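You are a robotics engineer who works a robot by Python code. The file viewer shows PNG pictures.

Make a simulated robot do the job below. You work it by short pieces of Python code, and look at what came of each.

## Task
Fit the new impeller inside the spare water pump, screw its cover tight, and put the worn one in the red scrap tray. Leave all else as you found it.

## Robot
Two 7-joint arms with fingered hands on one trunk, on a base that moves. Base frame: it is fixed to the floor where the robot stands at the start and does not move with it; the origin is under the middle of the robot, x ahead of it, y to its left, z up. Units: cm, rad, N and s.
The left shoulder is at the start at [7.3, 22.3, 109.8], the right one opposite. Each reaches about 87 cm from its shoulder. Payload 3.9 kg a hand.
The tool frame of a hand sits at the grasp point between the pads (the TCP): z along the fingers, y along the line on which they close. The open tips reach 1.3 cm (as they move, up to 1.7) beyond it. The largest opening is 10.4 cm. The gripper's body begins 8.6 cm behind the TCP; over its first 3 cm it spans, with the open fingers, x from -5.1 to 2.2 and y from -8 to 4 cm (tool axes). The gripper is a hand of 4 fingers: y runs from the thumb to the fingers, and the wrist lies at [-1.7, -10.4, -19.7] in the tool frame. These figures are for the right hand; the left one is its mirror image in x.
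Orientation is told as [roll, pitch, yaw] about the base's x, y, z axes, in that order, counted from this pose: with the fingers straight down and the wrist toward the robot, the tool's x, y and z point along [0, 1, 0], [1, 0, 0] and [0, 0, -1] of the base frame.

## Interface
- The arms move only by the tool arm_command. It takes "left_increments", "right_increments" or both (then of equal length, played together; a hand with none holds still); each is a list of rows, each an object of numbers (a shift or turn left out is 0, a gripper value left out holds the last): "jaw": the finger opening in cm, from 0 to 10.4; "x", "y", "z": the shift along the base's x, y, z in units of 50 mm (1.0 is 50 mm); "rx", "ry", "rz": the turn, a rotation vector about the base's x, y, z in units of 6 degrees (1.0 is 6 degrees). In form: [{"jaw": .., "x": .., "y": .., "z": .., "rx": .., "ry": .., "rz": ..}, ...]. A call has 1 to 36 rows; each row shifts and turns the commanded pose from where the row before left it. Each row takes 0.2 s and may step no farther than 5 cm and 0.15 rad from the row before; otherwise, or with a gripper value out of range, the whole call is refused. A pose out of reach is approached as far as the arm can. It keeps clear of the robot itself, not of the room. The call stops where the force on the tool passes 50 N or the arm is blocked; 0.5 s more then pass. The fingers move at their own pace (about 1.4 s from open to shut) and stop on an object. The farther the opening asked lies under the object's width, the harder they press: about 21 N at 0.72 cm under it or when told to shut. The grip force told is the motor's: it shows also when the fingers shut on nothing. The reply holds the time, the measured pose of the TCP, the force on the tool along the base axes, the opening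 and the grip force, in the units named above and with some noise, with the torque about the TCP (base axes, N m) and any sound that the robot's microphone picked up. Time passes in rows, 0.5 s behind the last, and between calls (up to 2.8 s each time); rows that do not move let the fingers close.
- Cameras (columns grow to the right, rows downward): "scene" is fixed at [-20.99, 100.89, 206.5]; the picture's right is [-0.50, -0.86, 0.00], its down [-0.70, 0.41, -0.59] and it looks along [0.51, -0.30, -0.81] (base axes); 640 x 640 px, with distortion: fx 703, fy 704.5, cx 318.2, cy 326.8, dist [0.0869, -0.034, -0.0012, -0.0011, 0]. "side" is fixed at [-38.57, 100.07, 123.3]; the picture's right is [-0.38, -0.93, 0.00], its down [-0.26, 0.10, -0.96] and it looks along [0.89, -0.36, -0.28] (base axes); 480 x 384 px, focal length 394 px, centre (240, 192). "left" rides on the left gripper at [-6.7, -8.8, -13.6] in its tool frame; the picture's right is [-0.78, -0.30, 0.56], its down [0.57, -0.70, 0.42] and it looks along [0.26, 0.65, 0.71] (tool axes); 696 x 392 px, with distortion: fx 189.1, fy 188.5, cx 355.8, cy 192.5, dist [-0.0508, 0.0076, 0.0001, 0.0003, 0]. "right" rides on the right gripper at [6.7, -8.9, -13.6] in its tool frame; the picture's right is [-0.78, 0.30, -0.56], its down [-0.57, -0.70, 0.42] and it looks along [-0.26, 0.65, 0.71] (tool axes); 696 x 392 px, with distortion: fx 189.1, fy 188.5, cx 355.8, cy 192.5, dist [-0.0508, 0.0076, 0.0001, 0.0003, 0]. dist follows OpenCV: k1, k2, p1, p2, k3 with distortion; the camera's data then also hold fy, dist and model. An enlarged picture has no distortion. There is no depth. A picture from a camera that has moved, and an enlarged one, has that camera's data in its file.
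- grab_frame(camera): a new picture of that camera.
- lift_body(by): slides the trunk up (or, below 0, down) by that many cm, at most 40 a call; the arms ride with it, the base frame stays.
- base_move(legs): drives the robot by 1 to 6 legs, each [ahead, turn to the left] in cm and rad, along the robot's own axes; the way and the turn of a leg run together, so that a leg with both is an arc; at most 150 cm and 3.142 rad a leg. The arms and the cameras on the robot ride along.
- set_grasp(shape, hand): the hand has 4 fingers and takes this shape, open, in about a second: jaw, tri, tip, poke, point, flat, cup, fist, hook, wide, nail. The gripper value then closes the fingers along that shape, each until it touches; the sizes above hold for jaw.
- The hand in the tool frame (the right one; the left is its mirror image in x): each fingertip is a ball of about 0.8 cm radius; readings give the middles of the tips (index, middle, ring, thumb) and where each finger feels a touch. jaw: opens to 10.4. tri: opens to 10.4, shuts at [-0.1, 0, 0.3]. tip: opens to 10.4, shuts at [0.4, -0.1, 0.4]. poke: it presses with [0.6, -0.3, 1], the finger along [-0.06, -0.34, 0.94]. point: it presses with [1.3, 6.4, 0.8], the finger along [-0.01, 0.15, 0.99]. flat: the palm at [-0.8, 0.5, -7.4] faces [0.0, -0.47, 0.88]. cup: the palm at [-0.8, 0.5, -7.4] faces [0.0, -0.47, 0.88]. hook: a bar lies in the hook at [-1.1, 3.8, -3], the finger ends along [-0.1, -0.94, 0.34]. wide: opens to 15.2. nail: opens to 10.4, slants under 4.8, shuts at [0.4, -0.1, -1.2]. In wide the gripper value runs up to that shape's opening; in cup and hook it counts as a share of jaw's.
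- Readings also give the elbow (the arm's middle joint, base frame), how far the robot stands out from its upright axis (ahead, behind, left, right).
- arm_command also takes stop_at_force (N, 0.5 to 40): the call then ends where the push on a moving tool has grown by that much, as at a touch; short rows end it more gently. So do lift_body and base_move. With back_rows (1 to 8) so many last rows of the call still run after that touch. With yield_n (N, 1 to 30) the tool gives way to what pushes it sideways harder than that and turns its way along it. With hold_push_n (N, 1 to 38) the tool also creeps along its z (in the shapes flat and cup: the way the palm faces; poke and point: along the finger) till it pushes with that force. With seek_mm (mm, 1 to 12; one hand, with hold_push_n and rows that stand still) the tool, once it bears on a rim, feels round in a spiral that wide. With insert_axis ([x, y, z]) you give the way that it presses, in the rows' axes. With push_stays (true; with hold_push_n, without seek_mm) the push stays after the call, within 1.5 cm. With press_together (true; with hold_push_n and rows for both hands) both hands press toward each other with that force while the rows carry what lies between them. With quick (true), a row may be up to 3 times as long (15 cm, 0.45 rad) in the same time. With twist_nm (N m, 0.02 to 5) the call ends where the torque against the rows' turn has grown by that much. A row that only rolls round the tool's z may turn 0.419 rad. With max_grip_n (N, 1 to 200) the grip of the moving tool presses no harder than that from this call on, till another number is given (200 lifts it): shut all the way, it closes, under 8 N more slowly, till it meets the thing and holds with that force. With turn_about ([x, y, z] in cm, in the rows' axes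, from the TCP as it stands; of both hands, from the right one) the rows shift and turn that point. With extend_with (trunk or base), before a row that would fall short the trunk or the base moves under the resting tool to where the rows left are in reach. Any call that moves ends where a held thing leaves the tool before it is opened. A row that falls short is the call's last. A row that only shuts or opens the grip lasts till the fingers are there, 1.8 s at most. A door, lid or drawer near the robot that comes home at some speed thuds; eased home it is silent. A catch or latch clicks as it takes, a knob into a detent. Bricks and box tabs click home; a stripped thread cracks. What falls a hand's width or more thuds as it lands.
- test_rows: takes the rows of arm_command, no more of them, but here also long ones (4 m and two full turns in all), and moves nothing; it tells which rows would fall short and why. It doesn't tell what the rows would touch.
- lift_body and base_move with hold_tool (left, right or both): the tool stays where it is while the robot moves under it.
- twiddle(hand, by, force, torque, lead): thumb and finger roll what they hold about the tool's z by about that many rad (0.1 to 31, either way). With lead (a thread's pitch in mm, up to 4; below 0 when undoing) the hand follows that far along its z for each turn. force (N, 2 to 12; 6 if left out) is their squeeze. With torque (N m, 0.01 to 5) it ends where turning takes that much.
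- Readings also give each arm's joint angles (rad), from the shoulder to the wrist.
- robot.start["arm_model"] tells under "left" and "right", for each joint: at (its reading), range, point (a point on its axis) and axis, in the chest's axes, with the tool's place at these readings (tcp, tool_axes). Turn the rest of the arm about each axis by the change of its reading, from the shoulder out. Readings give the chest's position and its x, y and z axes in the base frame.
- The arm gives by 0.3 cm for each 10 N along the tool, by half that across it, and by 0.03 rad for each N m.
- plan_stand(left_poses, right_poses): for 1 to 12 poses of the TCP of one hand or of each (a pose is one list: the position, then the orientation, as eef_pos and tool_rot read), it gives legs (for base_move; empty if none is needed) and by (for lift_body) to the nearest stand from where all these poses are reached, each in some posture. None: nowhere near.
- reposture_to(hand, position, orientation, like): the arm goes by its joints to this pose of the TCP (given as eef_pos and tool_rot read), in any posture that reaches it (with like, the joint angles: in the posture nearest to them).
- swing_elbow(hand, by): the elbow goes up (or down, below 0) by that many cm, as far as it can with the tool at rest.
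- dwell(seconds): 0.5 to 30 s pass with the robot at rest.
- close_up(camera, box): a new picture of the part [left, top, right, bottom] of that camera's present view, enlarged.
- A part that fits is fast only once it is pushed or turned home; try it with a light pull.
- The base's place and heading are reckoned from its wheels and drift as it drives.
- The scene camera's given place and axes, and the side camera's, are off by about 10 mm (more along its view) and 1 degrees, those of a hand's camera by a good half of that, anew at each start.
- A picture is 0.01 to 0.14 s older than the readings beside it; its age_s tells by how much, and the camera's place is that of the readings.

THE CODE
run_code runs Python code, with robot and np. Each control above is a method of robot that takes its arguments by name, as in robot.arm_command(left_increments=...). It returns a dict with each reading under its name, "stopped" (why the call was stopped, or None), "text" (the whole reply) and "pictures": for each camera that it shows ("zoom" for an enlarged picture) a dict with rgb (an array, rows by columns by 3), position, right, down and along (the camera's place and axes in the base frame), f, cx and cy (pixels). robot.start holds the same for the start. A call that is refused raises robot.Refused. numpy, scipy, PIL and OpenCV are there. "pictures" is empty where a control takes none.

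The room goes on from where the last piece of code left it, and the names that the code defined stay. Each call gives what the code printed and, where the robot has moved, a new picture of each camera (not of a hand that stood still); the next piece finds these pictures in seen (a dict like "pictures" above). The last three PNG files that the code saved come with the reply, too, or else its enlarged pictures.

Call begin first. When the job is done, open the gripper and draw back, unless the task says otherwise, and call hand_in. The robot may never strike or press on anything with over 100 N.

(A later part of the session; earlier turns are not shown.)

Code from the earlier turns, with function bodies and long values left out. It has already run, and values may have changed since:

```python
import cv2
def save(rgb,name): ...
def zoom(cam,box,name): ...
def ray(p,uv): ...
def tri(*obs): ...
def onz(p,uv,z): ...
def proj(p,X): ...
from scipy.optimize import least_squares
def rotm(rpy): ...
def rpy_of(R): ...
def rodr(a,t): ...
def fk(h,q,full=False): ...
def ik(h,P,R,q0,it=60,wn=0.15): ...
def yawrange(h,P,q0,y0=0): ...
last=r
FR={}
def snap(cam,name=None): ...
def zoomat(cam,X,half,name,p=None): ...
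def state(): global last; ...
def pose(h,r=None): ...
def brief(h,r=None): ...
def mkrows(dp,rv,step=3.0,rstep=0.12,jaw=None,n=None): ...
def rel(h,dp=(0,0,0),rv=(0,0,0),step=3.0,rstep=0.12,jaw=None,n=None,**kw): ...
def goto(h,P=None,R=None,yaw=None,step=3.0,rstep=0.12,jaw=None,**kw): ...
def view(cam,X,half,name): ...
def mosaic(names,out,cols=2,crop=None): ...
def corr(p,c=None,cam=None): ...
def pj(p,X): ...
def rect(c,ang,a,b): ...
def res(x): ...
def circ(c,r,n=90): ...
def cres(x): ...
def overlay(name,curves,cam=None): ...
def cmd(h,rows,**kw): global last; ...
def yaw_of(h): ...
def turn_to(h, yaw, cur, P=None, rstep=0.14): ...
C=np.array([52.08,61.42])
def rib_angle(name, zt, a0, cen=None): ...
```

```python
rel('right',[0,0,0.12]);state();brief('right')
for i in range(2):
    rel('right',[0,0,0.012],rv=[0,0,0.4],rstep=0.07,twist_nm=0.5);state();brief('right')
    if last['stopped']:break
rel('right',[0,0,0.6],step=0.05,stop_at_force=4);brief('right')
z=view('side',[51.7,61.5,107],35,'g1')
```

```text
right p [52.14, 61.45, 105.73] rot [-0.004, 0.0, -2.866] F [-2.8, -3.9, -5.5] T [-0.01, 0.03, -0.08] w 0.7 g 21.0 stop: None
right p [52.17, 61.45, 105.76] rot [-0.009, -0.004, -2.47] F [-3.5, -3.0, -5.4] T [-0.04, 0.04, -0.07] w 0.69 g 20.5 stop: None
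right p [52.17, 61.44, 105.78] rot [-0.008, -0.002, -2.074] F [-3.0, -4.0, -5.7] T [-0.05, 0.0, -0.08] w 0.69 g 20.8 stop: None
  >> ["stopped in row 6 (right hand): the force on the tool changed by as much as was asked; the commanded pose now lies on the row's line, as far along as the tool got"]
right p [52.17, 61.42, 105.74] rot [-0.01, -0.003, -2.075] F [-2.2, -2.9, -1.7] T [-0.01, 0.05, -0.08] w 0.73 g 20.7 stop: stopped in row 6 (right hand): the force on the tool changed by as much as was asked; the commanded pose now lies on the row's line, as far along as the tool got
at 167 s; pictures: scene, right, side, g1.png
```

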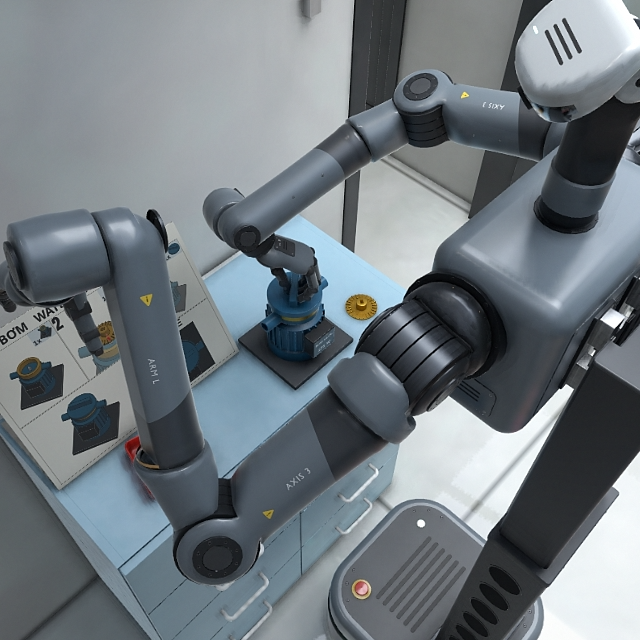

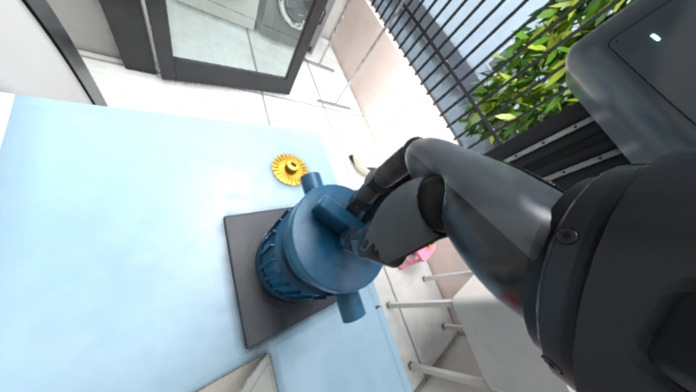

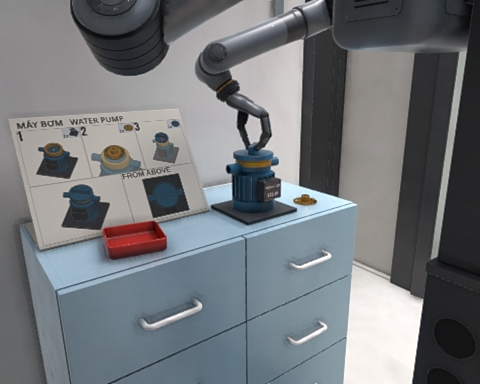

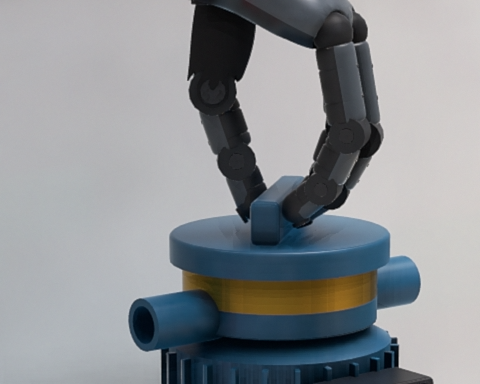

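```python
C=np.array([52.1,61.42])
rel('right',jaw=4.5,n=1);rel('right',[0,0,3.0])
turn_to('right',1.0,yaw_of('right')%(2*np.pi),[*C,108.7])
z=view('right',[*C,104.5],55,'g0')
save(FR[overlay('g0',[circ([*C,103.9],5.3),rect(np.array([*C,105.7]),1.0+np.pi/2,8.0,1.4)])]['rgb'],'g0.png')
goto('right',[*C,106.5],yaw=1.0)
goto('right',[*C,105.45],yaw=1.0,step=0.3,stop_at_force=4);brief('right')
rel('right',jaw=0,n=1);state();brief('right');print(last['right_fingertips'])
z0=last['right_eef_pos'][2]
rel('right',[0,0,0.2]);state();brief('right')
for i in range(8):
    rel('right',[0,0,0.012],rv=[0,0,0.35],rstep=0.07,twist_nm=0.5);state();brief('right')
    if last['stopped'] or last['right_ft_force'][2]>-2.6:break
rel('right',[0,0,0.6],step=0.05,stop_at_force=4);brief('right')
z=view('side',[51.7,61.5,107],35,'g1')
```

```text
right p [52.21, 61.37, 105.31] rot [-0.004, 0.002, 1.003] F [0.3, 0.3, 0.7] T [0.04, 0.02, 0.03] w 4.53 g 0.0 stop: None
right p [52.21, 61.55, 105.29] rot [-0.002, 0.0, 1.003] F [0.8, 1.8, -0.3] T [0.04, -0.01, 0.08] w 0.85 g 21.3 stop: None
[[0.85, 1.02, 0.4], [-1.11, 0.96, 0.35], [-2.98, 1.06, 0.07], [0.05, -1.47, 0.28]]
right p [52.21, 61.54, 105.31] rot [-0.002, 0.002, 1.003] F [0.7, 2.8, -3.8] T [0.02, -0.06, 0.09] w 0.84 g 21.1 stop: None
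right p [52.21, 61.55, 105.33] rot [0.002, 0.002, 1.348] F [-0.6, 2.0, -1.9] T [0.03, -0.06, -0.07] w 0.69 g 21.4 stop: None
  >> ["stopped in row 4 (right hand): the force on the tool changed by as much as was asked; the commanded pose now lies on the row's line, as far along as the tool got"]
right p [52.19, 61.56, 105.33] rot [0.002, 0.0, 1.348] F [0.8, 1.3, -1.5] T [0.05, -0.08, -0.08] w 0.67 g 21.5 stop: stopped in row 4 (right hand): the force on the tool changed by as much as was asked; the commanded pose now lies on the row's line, as far along as the tool got
at 184 s; pictures: scene, right, side, g0.png, g1.png
```

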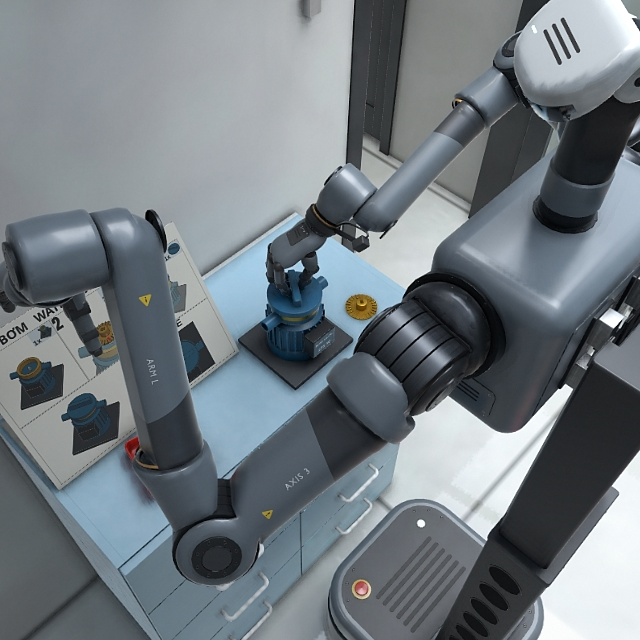

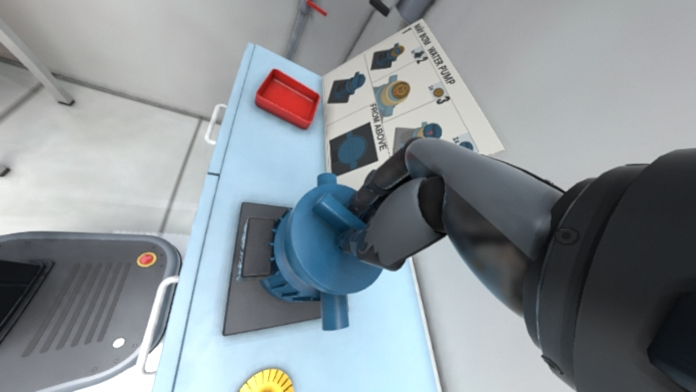

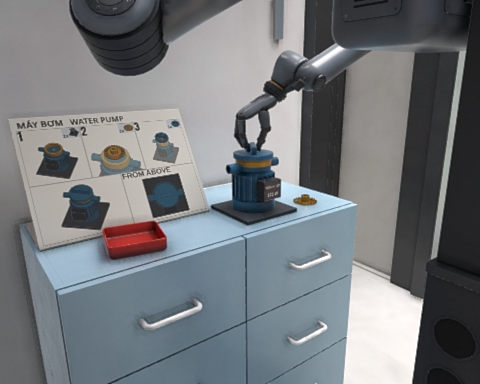

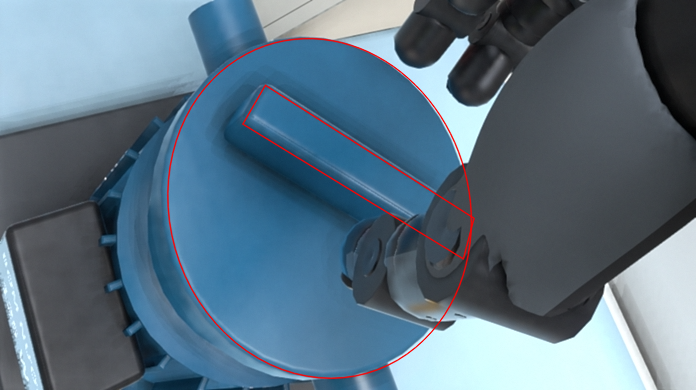

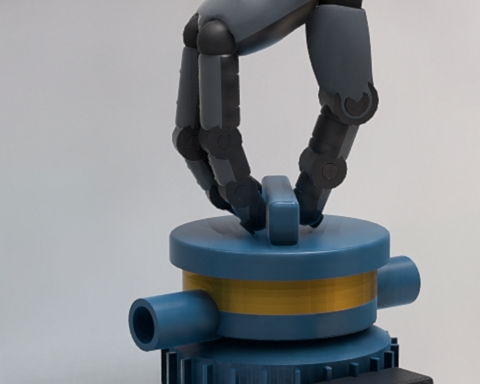

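```python
rel('right',[0,0,0.2]);state();brief('right')
z0=last['right_eef_pos'][2]
for i in range(8):
    rel('right',[0,0,0.015],rv=[0,0,0.35],rstep=0.07,twist_nm=0.5);state();brief('right')
    if last['stopped'] or last['right_ft_force'][2]>-2.8:break
rel('right',[0,0,0.6],step=0.05,stop_at_force=5);brief('right')
z=view('side',[51.7,61.5,107],35,'g1')
```

```text
right p [52.06, 61.51, 105.3] rot [0.004, 0.002, 1.348] F [0.1, 3.6, -6.4] T [0.01, -0.04, -0.06] w 0.67 g 20.8 stop: None
right p [52.13, 61.59, 105.51] rot [0.001, -0.004, 1.697] F [-2.7, 3.1, -7.6] T [0.04, -0.01, -0.11] w 0.68 g 20.6 stop: None
right p [52.02, 61.5, 105.4] rot [0.002, -0.002, 2.055] F [-3.1, 1.6, -5.2] T [0.01, -0.02, -0.07] w 0.66 g 20.3 stop: None
right p [51.96, 61.5, 105.44] rot [0.0, -0.007, 2.396] F [-3.0, 1.4, -4.8] T [0.01, 0.03, -0.07] w 0.63 g 20.8 stop: None
right p [51.92, 61.46, 105.47] rot [0.0, -0.008, 2.751] F [-4.4, 0.5, -6.0] T [0.02, 0.1, -0.09] w 0.62 g 20.9 stop: None
right p [51.86, 61.45, 105.56] rot [0.0, -0.004, 3.098] F [-4.2, -1.0, -3.4] T [-0.05, 0.03, -0.07] w 0.62 g 21.0 stop: None
right p [51.93, 61.37, 105.49] rot [0.004, -0.008, -2.829] F [-4.4, -2.2, -3.5] T [-0.02, 0.1, -0.07] w 0.62 g 20.9 stop: None
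right p [51.94, 61.32, 105.54] rot [-0.004, -0.009, -2.484] F [-4.9, -3.5, -5.3] T [-0.09, 0.05, -0.08] w 0.51 g 20.9 stop: None
right p [51.9, 61.22, 105.47] rot [-0.004, -0.008, -2.131] F [-3.6, -4.9, -2.7] T [-0.05, 0.0, -0.1] w 0.6 g 21.0 stop: None
  >> ["stopped in row 8 (right hand): the force on the tool changed by as much as was asked; the commanded pose now lies on the row's line, as far along as the tool got"]
right p [51.9, 61.22, 105.46] rot [-0.005, -0.011, -2.134] F [-3.2, -4.4, -2.4] T [-0.07, 0.05, -0.08] w 0.58 g 21.1 stop: stopped in row 8 (right hand): the force on the tool changed by as much as was asked; the commanded pose now lies on the row's line, as far along as the tool got
at 202 s; pictures: scene, right, side, g1.png
```

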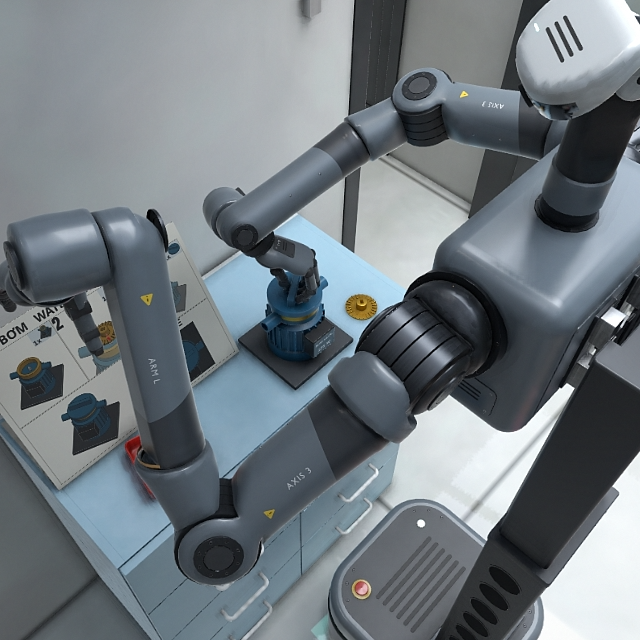

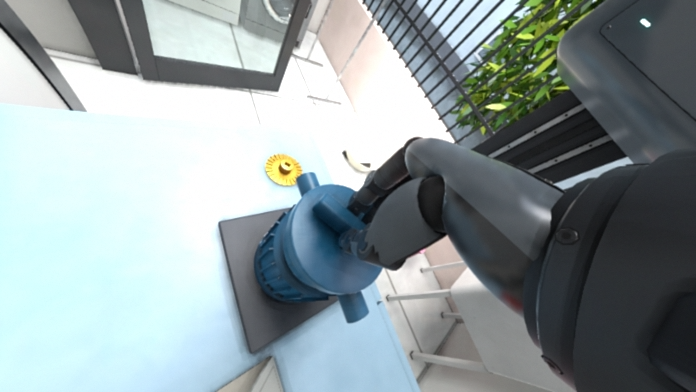

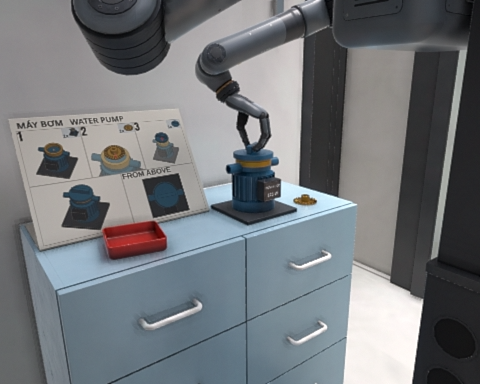

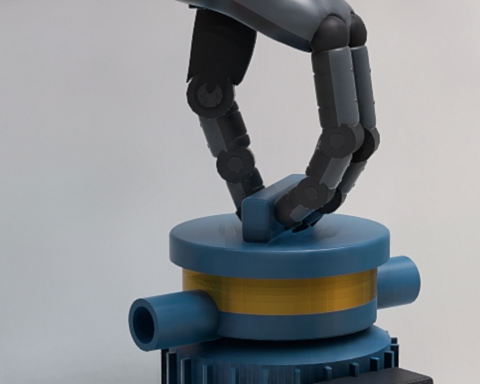

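```python
def regrip(y_new,zg,cur=None,show=True):
    rel('right',jaw=4.5,n=1);rel('right',[0,0,3.2])
    cur=yaw_of('right') if cur is None else cur
    turn_to('right',y_new,cur,[*C,108.7])
    view('right',[*C,104.5],55,'g0')
    save(FR[overlay('g0',[circ([*C,zg-1.5],5.3),rect(np.array([*C,zg+0.3]),y_new+np.pi/2,8.0,1.4)])]['rgb'],'g0.png')
    goto('right',[*C,106.6],yaw=y_new)
    goto('right',[*C,zg],yaw=y_new,step=0.3,stop_at_force=4);brief('right')
    rel('right',jaw=0,n=1);state();brief('right');print(last['right_fingertips'])
regrip(0.84,105.6,yaw_of('right')%(2*np.pi))
rel('right',[0,0,0.25]);state();brief('right')
z0=last['right_eef_pos'][2]
for i in range(9):
    rel('right',[0,0,0.015],rv=[0,0,0.35],rstep=0.07,twist_nm=0.5);state();brief('right')
    if last['stopped'] or last['right_ft_force'][2]>-2.5:break
rel('right',[0,0,0.6],step=0.05,stop_at_force=5);brief('right')
z=view('side',[51.7,61.5,107],35,'g1')
```

```text
right p [52.14, 61.52, 105.74] rot [-0.002, -0.004, 0.841] F [-0.5, -0.2, -0.2] T [0.03, -0.01, 0.04] w 4.5 g 0.0 stop: None
right p [52.16, 61.46, 105.57] rot [-0.002, -0.006, 0.844] F [2.0, 1.4, 0.6] T [-0.02, -0.01, 0.09] w 0.91 g 21.1 stop: None
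[[0.69, 1.09, 0.48], [-1.19, 1.07, 0.42], [-3.06, 1.22, 0.16], [-0.01, -1.53, 0.25]]
right p [52.16, 61.45, 105.61] rot [-0.002, -0.001, 0.841] F [1.7, 3.2, -4.3] T [-0.01, 0.0, 0.08] w 0.85 g 20.8 stop: None
right p [52.1, 61.45, 105.76] rot [-0.003, -0.003, 1.183] F [-0.6, 3.6, -4.7] T [0.06, -0.02, -0.07] w 0.8 g 20.8 stop: None
right p [52.05, 61.54, 105.76] rot [-0.002, -0.002, 1.536] F [-2.2, 2.5, -5.7] T [0.06, -0.01, -0.08] w 0.8 g 21.2 stop: None
right p [52.06, 61.55, 105.75] rot [0.0, -0.005, 1.884] F [-2.4, 2.4, -6.6] T [0.03, 0.03, -0.03] w 0.79 g 21.4 stop: None
right p [51.95, 61.55, 105.86] rot [0.005, -0.004, 2.231] F [-2.4, 2.5, -5.3] T [0.03, 0.03, -0.06] w 0.79 g 21.0 stop: None
right p [51.92, 61.5, 105.88] rot [0.01, -0.006, 2.583] F [-4.0, 2.9, -5.3] T [0.04, 0.05, -0.05] w 0.79 g 20.7 stop: None
right p [51.85, 61.49, 105.83] rot [0.004, -0.001, 2.936] F [-3.1, 1.8, -5.0] T [0.02, 0.03, -0.1] w 0.79 g 21.3 stop: None
right p [51.86, 61.44, 105.83] rot [0.004, -0.009, -2.997] F [-3.2, -1.5, -3.7] T [0.0, -0.01, -0.09] w 0.79 g 21.3 stop: None
right p [51.92, 61.33, 105.89] rot [0.0, -0.009, -2.65] F [-4.2, -1.1, -4.9] T [-0.02, 0.06, -0.09] w 0.8 g 21.2 stop: None
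right p [51.95, 61.3, 105.91] rot [-0.001, -0.009, -2.297] F [-2.7, -3.1, -3.4] T [-0.02, 0.03, -0.09] w 0.8 g 20.8 stop: None
  >> ["stopped in row 6 (right hand): the force on the tool changed by as much as was asked; the commanded pose now lies on the row's line, as far along as the tool got"]
right p [51.94, 61.29, 105.9] rot [-0.001, -0.007, -2.297] F [-2.8, -2.4, -1.3] T [-0.04, 0.04, -0.09] w 0.85 g 20.6 stop: stopped in row 6 (right hand): the force on the tool changed by as much as was asked; the commanded pose now lies on the row's line, as far along as the tool got
at 234 s; pictures: scene, right, side, g0.png, g1.png
```

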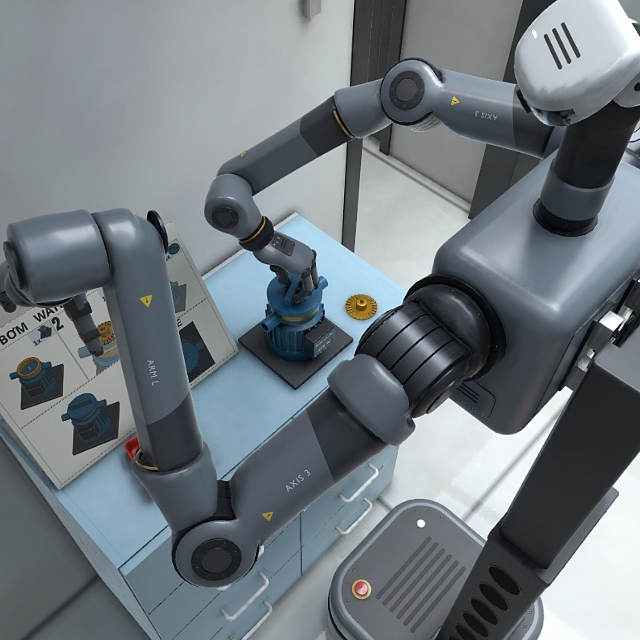

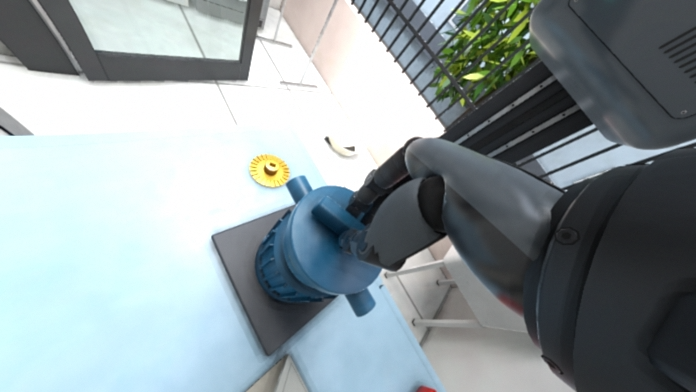

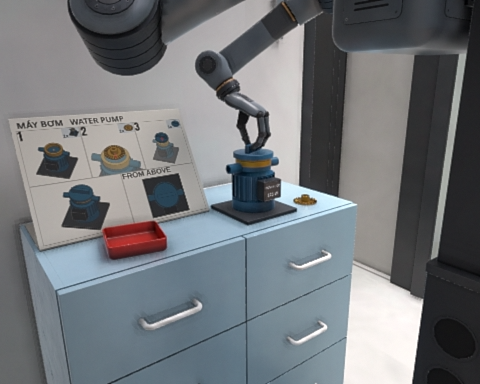

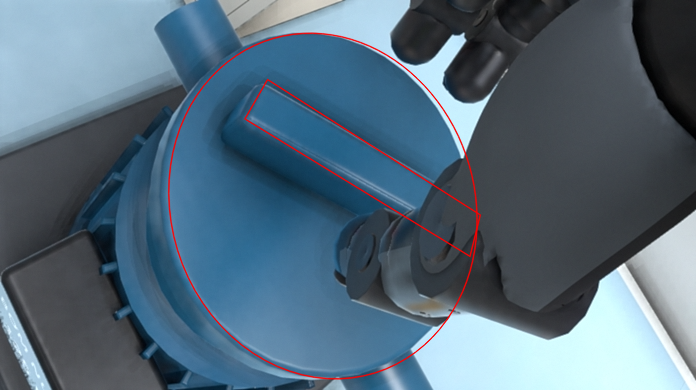

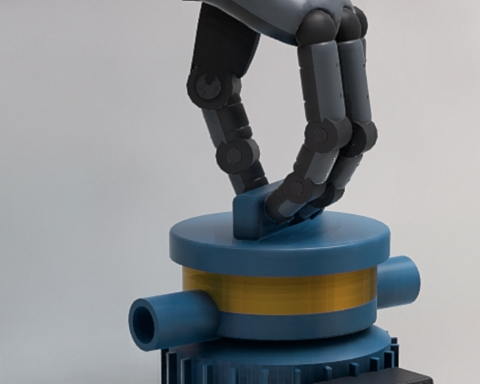

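```python
regrip(0.70,105.65,yaw_of('right')%(2*np.pi))
rel('right',[0,0,0.25]);state();brief('right')
for i in range(9):
    rel('right',[0,0,0.017],rv=[0,0,0.36],rstep=0.07,twist_nm=0.5);state();brief('right')
    if last['stopped'] or last['right_ft_force'][2]>-2.5:break
rel('right',[0,0,0.6],step=0.05,stop_at_force=5);brief('right')
z=view('side',[51.7,61.5,107],35,'g1')
```

```text
right p [52.07, 61.31, 105.62] rot [0.002, -0.001, 0.701] F [0.8, 0.3, 0.5] T [0.02, 0.0, 0.02] w 4.37 g 0.0 stop: None
right p [52.2, 61.53, 105.75] rot [0.003, -0.003, 0.701] F [2.2, 1.8, 1.5] T [0.09, -0.01, 0.02] w 0.46 g 20.8 stop: None
[[0.8, 0.92, 0.54], [-1.15, 1.11, 0.36], [-3.1, 1.29, -0.05], [-0.08, -1.41, 0.27]]
right p [52.2, 61.53, 105.78] rot [0.003, -0.001, 0.701] F [0.6, 3.0, -4.0] T [0.07, -0.01, 0.02] w 0.43 g 21.1 stop: None
right p [52.1, 61.46, 105.72] rot [-0.004, -0.004, 1.056] F [0.1, 2.4, -3.0] T [0.06, -0.04, -0.11] w 0.39 g 20.8 stop: None
right p [52.12, 61.55, 105.71] rot [-0.003, -0.001, 1.417] F [-1.5, 3.0, -2.9] T [0.07, 0.04, -0.15] w 0.36 g 21.6 stop: None
right p [52.03, 61.48, 105.77] rot [-0.004, -0.007, 1.774] F [-2.2, 0.2, -2.9] T [0.06, 0.0, -0.09] w 0.36 g 20.5 stop: None
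right p [51.88, 61.45, 105.78] rot [-0.002, -0.002, 2.137] F [-2.6, 1.7, -2.0] T [0.03, 0.03, -0.06] w 0.36 g 21.0 stop: None
  >> ["stopped in row 7 (right hand): the force on the tool changed by as much as was asked; the commanded pose now lies on the row's line, as far along as the tool got"]
right p [51.88, 61.46, 105.78] rot [-0.004, -0.002, 2.138] F [-2.9, 0.6, -0.5] T [0.07, 0.01, -0.06] w 0.35 g 21.0 stop: stopped in row 7 (right hand): the force on the tool changed by as much as was asked; the commanded pose now lies on the row's line, as far along as the tool got
at 258 s; pictures: scene, right, side, g0.png, g1.png
```

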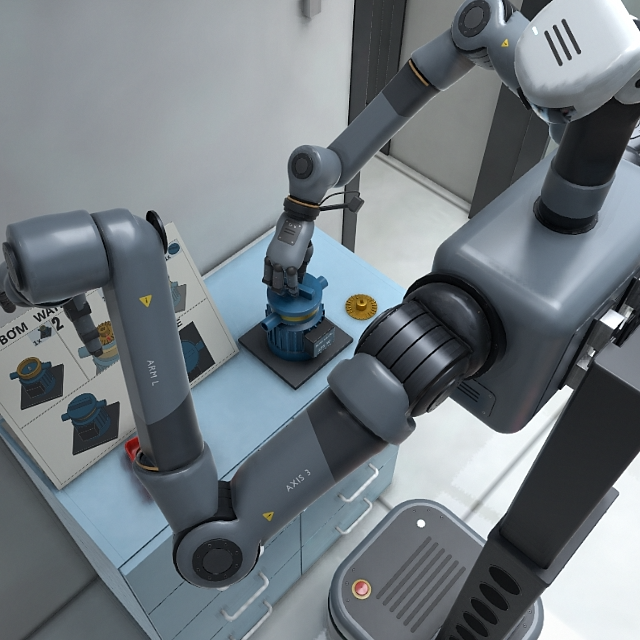

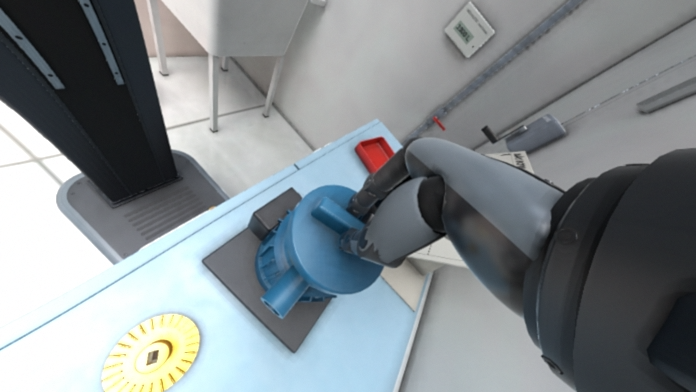

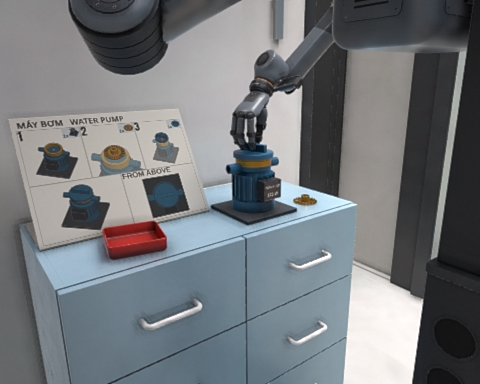

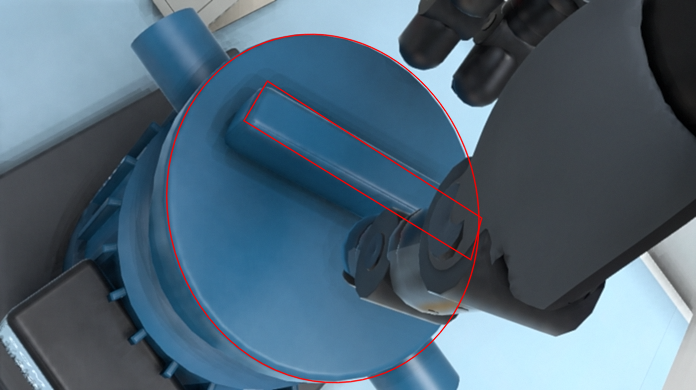

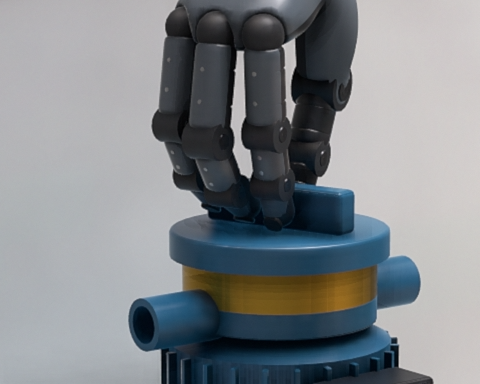

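```python
rel('right',[0,0,0.25]);state();brief('right')
for i in range(6):
    rel('right',[0,0,0.02],rv=[0,0,0.33],rstep=0.07,twist_nm=0.5);state();brief('right')
    if last['stopped'] or last['right_ft_force'][2]>-2.5:break
rel('right',[0,0,0.6],step=0.05,stop_at_force=5);brief('right')
z=view('side',[51.7,61.5,107],35,'g1')
```

```text
right p [51.89, 61.45, 105.81] rot [-0.002, -0.002, 2.138] F [-2.8, 1.4, -7.4] T [0.1, 0.03, -0.07] w 0.37 g 20.8 stop: None
right p [51.86, 61.42, 105.83] rot [-0.002, -0.004, 2.466] F [-4.0, -0.4, -7.1] T [0.02, 0.06, -0.06] w 0.37 g 21.3 stop: None
right p [51.99, 61.41, 105.68] rot [-0.004, -0.004, 2.797] F [-3.9, -1.0, -4.3] T [0.03, 0.03, -0.09] w 0.37 g 21.2 stop: None
right p [51.95, 61.4, 105.84] rot [-0.002, -0.006, 3.123] F [-3.8, -0.6, -6.9] T [0.0, 0.07, -0.08] w 0.37 g 21.3 stop: None
right p [51.96, 61.36, 105.85] rot [-0.004, -0.003, -2.829] F [-5.2, -2.2, -6.4] T [0.01, 0.08, -0.1] w 0.41 g 21.3 stop: None
right p [51.99, 61.45, 106.06] rot [-0.005, -0.003, -2.499] F [0.8, 0.3, -2.7] T [0.02, 0.03, 0.0] w 0.42 g 21.6 stop: None
right p [52.01, 61.28, 105.91] rot [-0.006, -0.002, -2.168] F [-1.9, -0.9, -3.0] T [-0.05, 0.05, -0.06] w 0.42 g 20.9 stop: None
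right p [52.2, 61.46, 106.61] rot [-0.006, 0.0, -2.166] F [0.5, -0.7, -3.1] T [0.02, 0.0, -0.02] w 0.42 g 21.0 stop: None
at 273 s; pictures: scene, right, side, g1.png
```

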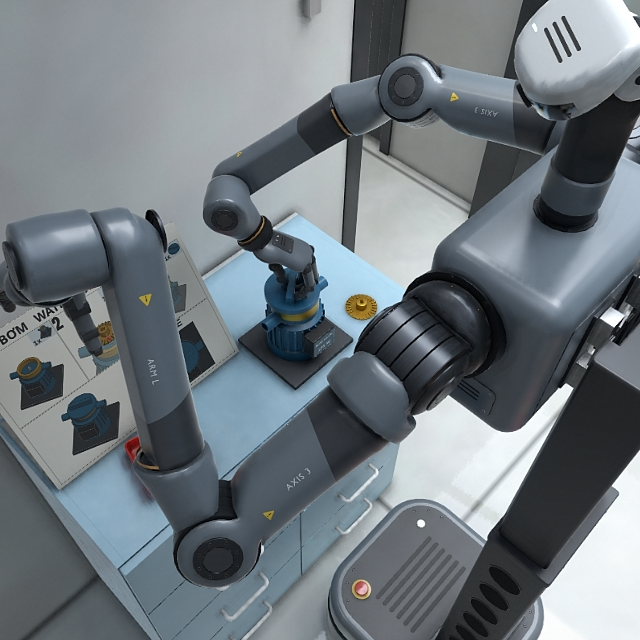

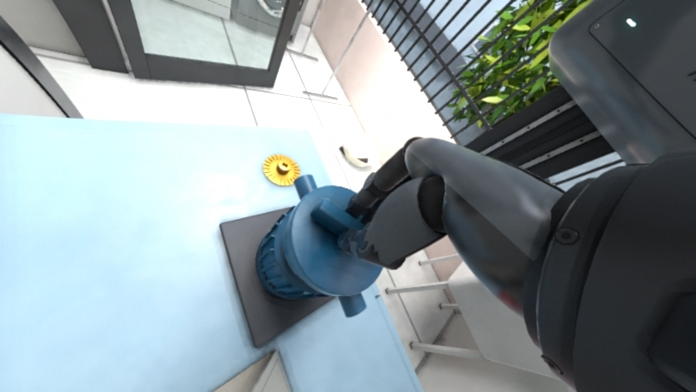

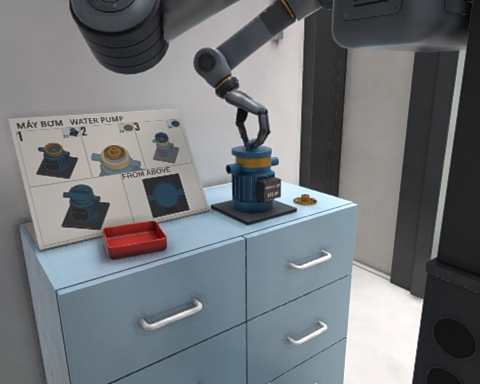

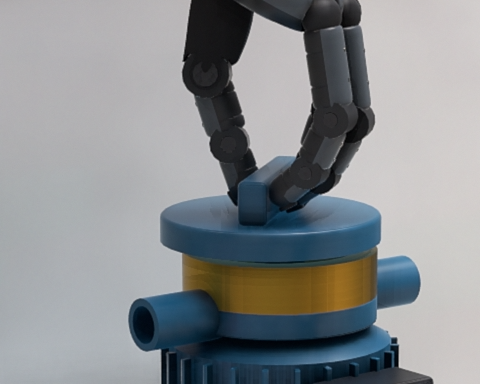

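```python
rel('right',[0,0,4],step=0.7);brief('right')
z=view('side',[51.7,61.5,109],35,'g1')
cur=yaw_of('right')%(2*np.pi)
turn_to('right',2.6,cur,[58,53,111],rstep=0.1);brief('right')
turn_to('right',1.1,2.6,[67.2,46.4,108],rstep=0.1);brief('right')
goto('right',[67.2,46.4,95],yaw=1.1,step=1.5);brief('right')
z=zoom('scene',[270,265,320,315],'r1.png')
z=view('right',[67.2,46.4,93],70,'g0')
```

```text
right p [52.1, 61.4, 110.76] rot [-0.006, 0.0, -2.166] F [0.3, 0.1, -3.3] T [0.0, 0.03, -0.01] w 0.44 g 21.2 stop: None
right p [57.95, 53.3, 110.75] rot [0.001, 0.001, 2.606] F [-0.1, -0.2, -2.5] T [-0.01, 0.03, 0.04] w 0.3 g 20.9 stop: None
right p [67.23, 46.34, 108.15] rot [-0.005, 0.004, 1.106] F [0.7, 0.8, -3.3] T [0.04, -0.01, 0.0] w 0.31 g 21.4 stop: None
right p [67.26, 46.37, 95.02] rot [0.002, -0.006, 1.098] F [-0.5, 0.5, -3.3] T [0.0, 0.01, 0.02] w 0.31 g 21.6 stop: None
{'position': array([-20.99, 100.89, 206.5 ]), 'right': array([-0.504, -0.864,  0.   ]), 'down': array([-0.695,  0.406, -0.593]), 'along': array([ 0.512, -0.299, -0.805]), 'f': 8999.2, 'cx': 616.3, 'cy': 789.7, 'age_s': 0.037} (640, 640, 3)
at 284 s; pictures: scene, right, side, g1.png, r1.png, g0.png
```

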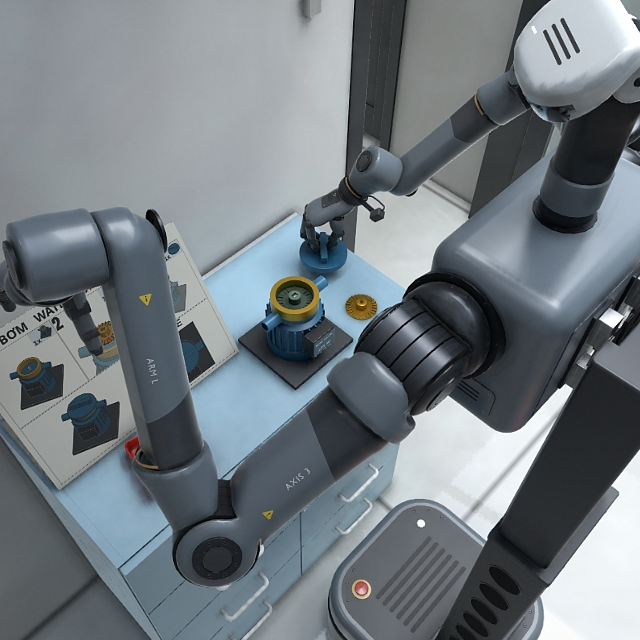

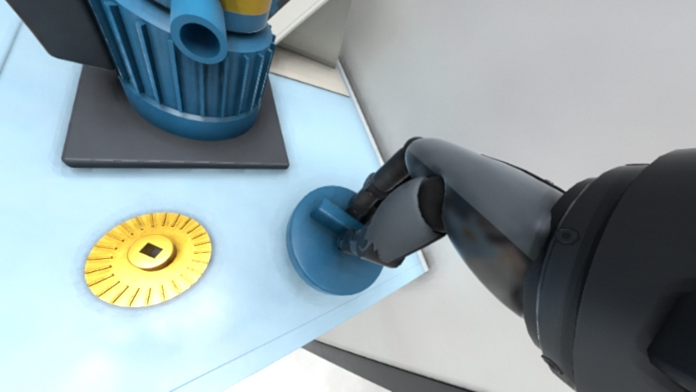

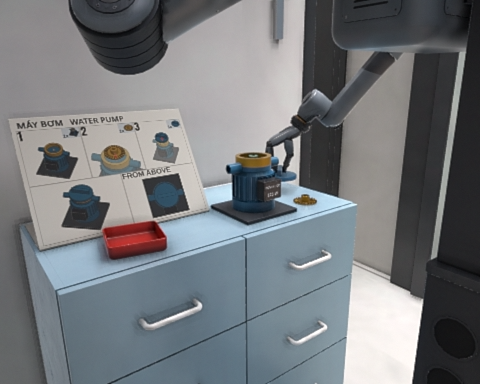

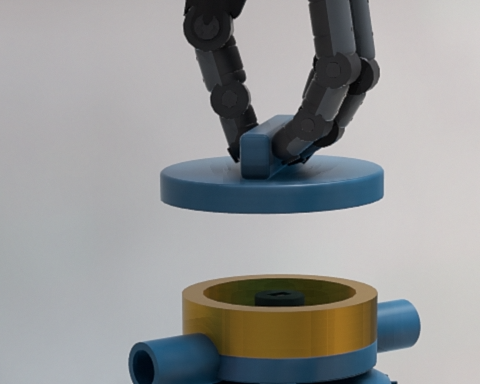

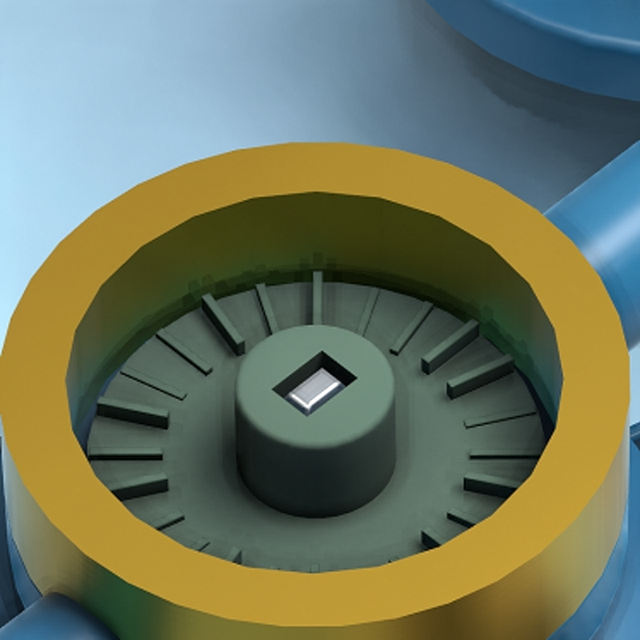

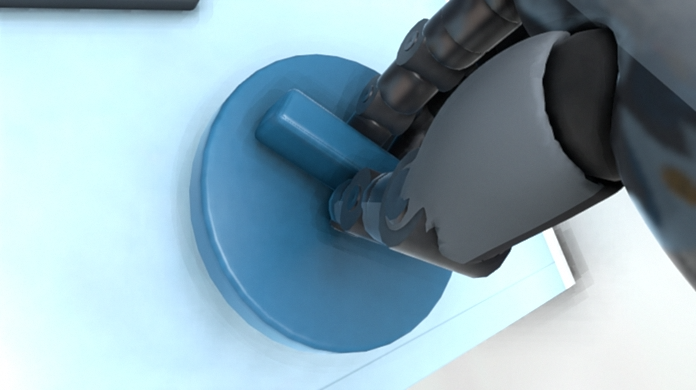

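```python
rel('right',[0,0,-2.5],step=0.5,stop_at_force=3);brief('right')
if not last['stopped']: rel('right',[0,0,-2.5],step=0.1,stop_at_force=3);brief('right')
COVREST=pose('right')
print(last['stopped'])
```

```text
right p [67.25, 46.22, 92.49] rot [0.0, -0.004, 1.095] F [-0.1, 0.9, -3.0] T [0.0, 0.02, -0.01] w 0.31 g 21.3 stop: None
  >> ["stopped in row 19 (right hand): the force on the tool changed by as much as was asked; the commanded pose now lies on the row's line, as far along as the tool got"]
right p [67.3, 46.3, 90.87] rot [-0.002, -0.004, 1.095] F [-0.6, -0.1, -2.1] T [-0.01, -0.04, 0.01] w 0.33 g 21.3 stop: stopped in row 19 (right hand): the force on the tool changed by as much as was asked; the commanded pose now lies on the row's line, as far along as the tool got
stopped in row 19 (right hand): the force on the tool changed by as much as was asked; the commanded pose now lies on the row's line, as far along as the tool got
at 290 s; pictures: scene, right, side
```

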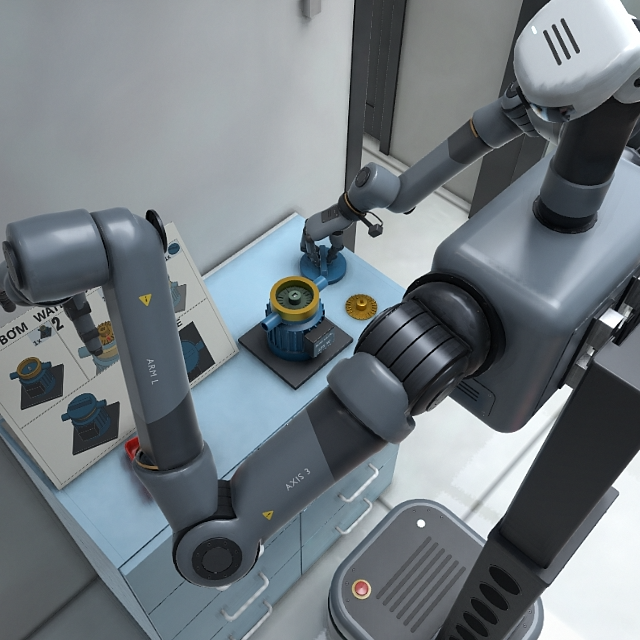

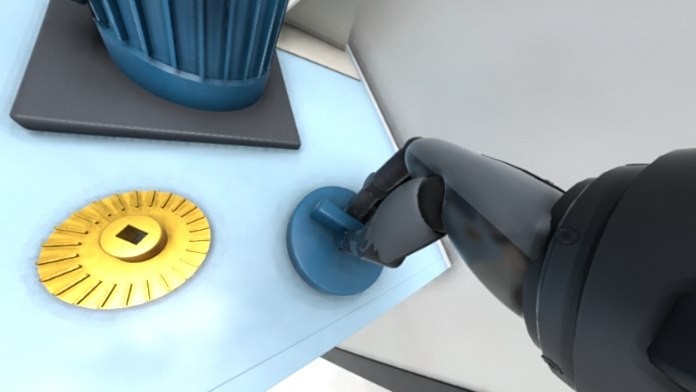

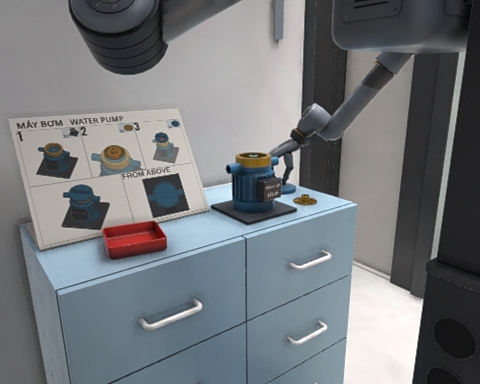

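```python
rel('right',[0,0,-0.08]);brief('right')
rel('right',jaw=4.5,n=1);rel('right',[0,0,4],step=1.5)
view('right',[67.2,46.4,90],60,'cov0')
goto('right',[64,48,110],yaw=1.1)
last=robot.set_grasp(shape='tri',hand='right');print(last['right_fingertips'],last['right_width'])
WH=np.array([*C,102.4])
for i,(P,y) in enumerate([([56,63.5,108],0.6),([55,67,108],1.5),([48,67,108],2.7),([*C,107],1.5)]):
    goto('right',P,yaw=y);state();brief('right')
    view('right',WH,26,'w%d'%i)
mosaic(['w%d'%i for i in range(4)],'m.png',cols=2)
rel('right',jaw=3.4,n=1);state();print(last['right_fingertips'],last['right_width'])
z=view('side',[51.7,61.5,109],40,'g1')
```

```text
right p [67.31, 46.31, 90.85] rot [-0.002, -0.004, 1.095] F [-0.3, -1.1, 0.2] T [-0.03, 0.02, -0.03] w 0.33 g 21.0 stop: None
[[1.18, 5.63, 0.42], [-1.07, 5.84, 0.41], [-3.08, -0.67, -5.05], [-0.01, -6.05, 0.04]] 10.32
right p [56.18, 63.58, 107.95] rot [-0.004, 0.003, 0.6] F [0.2, 0.6, 0.2] T [0.01, 0.0, 0.0] w 10.26 g 0.1 stop: None
right p [54.93, 66.92, 107.93] rot [-0.003, -0.001, 1.501] F [0.1, 0.3, 0.7] T [-0.05, -0.01, 0.0] w 10.26 g 0.1 stop: None
right p [48.07, 67.08, 108.04] rot [0.003, -0.002, 2.697] F [0.0, -0.6, 0.9] T [0.0, 0.03, 0.02] w 10.26 g 0.2 stop: None
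right p [51.97, 61.34, 107.07] rot [0.0, 0.004, 1.497] F [0.0, 0.4, -0.3] T [0.02, 0.0, 0.03] w 10.26 g 0.0 stop: None
[[0.9, 2.53, 0.49], [-1.11, 2.41, 0.38], [-3.05, -0.66, -5.44], [-0.01, -2.64, 0.36]] 3.5
at 310 s; pictures: scene, right, side, w3.png, m.png, g1.png
```

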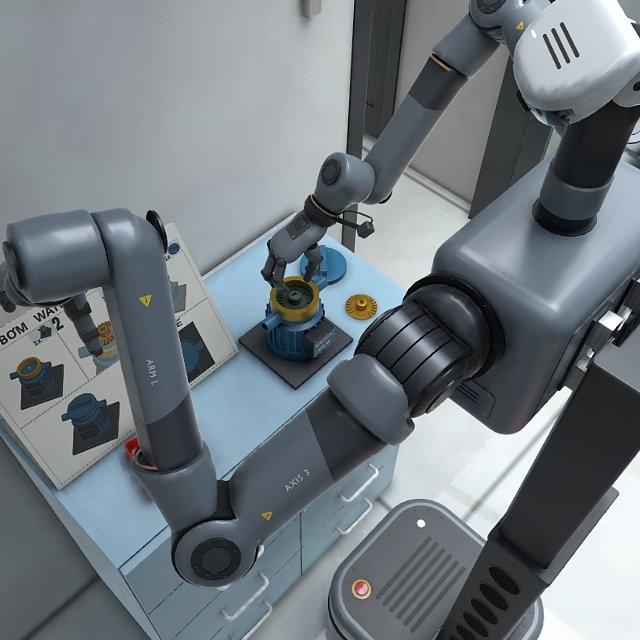

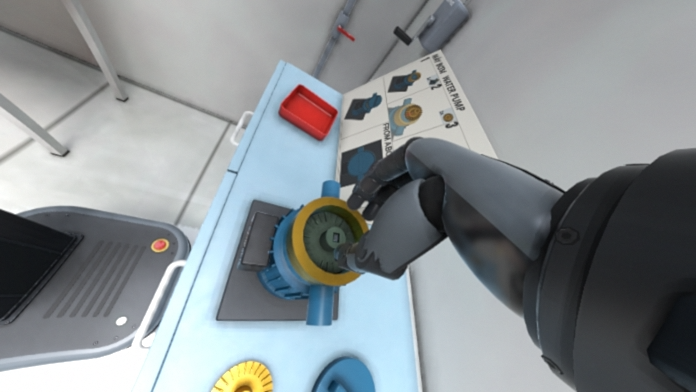

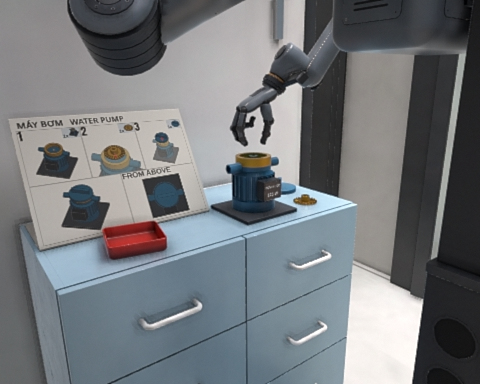

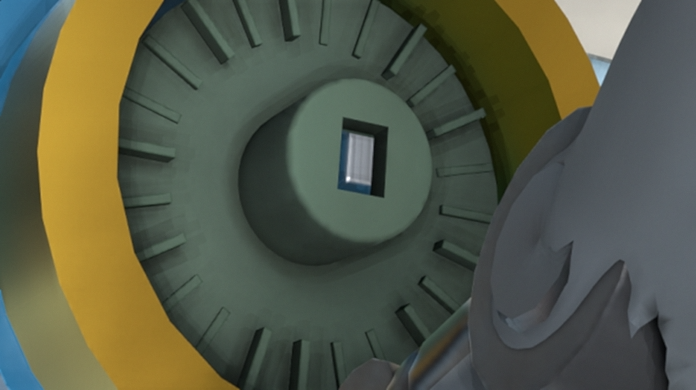

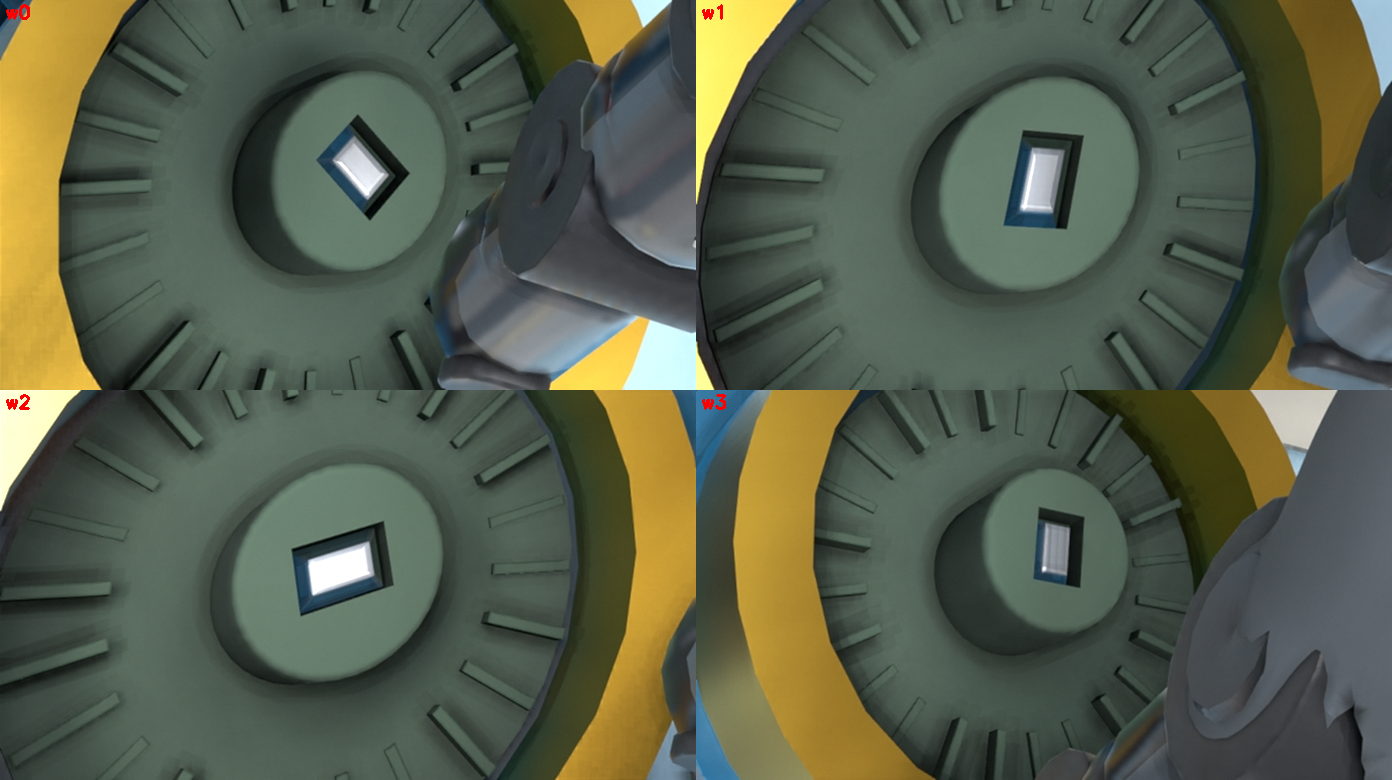

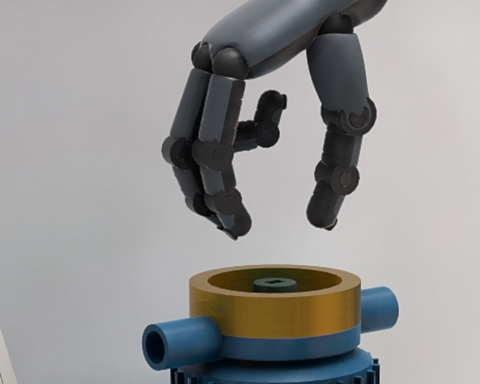

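```python
def fit_rect(labs,x0,fixsize=None):
    def rs(x):
        out=[]
        for k in labs:
            a,b=(x[4],x[5]) if fixsize is None else fixsize
            L0=np.array(labs[k],float);uv=pj(corr(FR[k]),rect(x[:3],x[3],a,b))
            L=min([np.roll(L0[::s],i,0) for s in(1,-1) for i in range(4)],key=lambda L:np.sum(((L-L.mean(0))-(uv-uv.mean(0)))**2))
            d=uv-L;out+=list(d.mean(0)/2)+list((d-d.mean(0)).ravel())
        return np.array(out)
    best=None
    for a0 in (0,0.8,1.6,2.4):
        s=least_squares(rs,np.r_[x0,a0,1.05,0.74])
        if s.x[4]<s.x[5]: s.x[3]+=np.pi/2;s.x[[4,5]]=s.x[[5,4]]
        if best is None or s.cost<best.cost:best=s
    best.x[3]%=np.pi
    return best
wl={'w0':[(358,115),(409,173),(369,220),(316,160)],'w1':[(325,130),(388,135),(371,229),(307,225)],'w2':[(291,158),(384,131),(394,195),(300,226)],'w3':[(343,117),(388,126),(384,197),(338,188)]}
s=fit_rect(wl,WH);print(s.x,s.cost,s.fun.reshape(-1,10)[:,:2]*2);WFIT=s.x.copy()
sh={'w0':[(355,134),(391,175),(367,200),(331,158)],'w1':[(334,146),(369,148),(357,213),(323,211)],'w2':[(307,170),(372,151),(376,186),(312,206)]}
s2=fit_rect(sh,WH);print(s2.x,s2.cost)
c=WFIT[:3]
mosaic([overlay(k,[circ(c,1.15),circ(c-[0,0,1.6],1.15),circ(c+[0,0,0.6],3.55),circ(c+[0,0,0.6],4.5),rect(c,*WFIT[3:])]) for k in wl],'m.png')
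```

```text
[ 52.094  61.414 102.9     1.844   1.071   0.77 ] 78.96740961913633 [[-2.247  8.795]
 [ 9.175 -1.968]
 [11.889 -2.787]
 [-2.241 15.946]]
[ 52.142  61.403 102.571   1.838   0.751   0.427] 31.755942283244398
at 310 s; pictures: m.png
```

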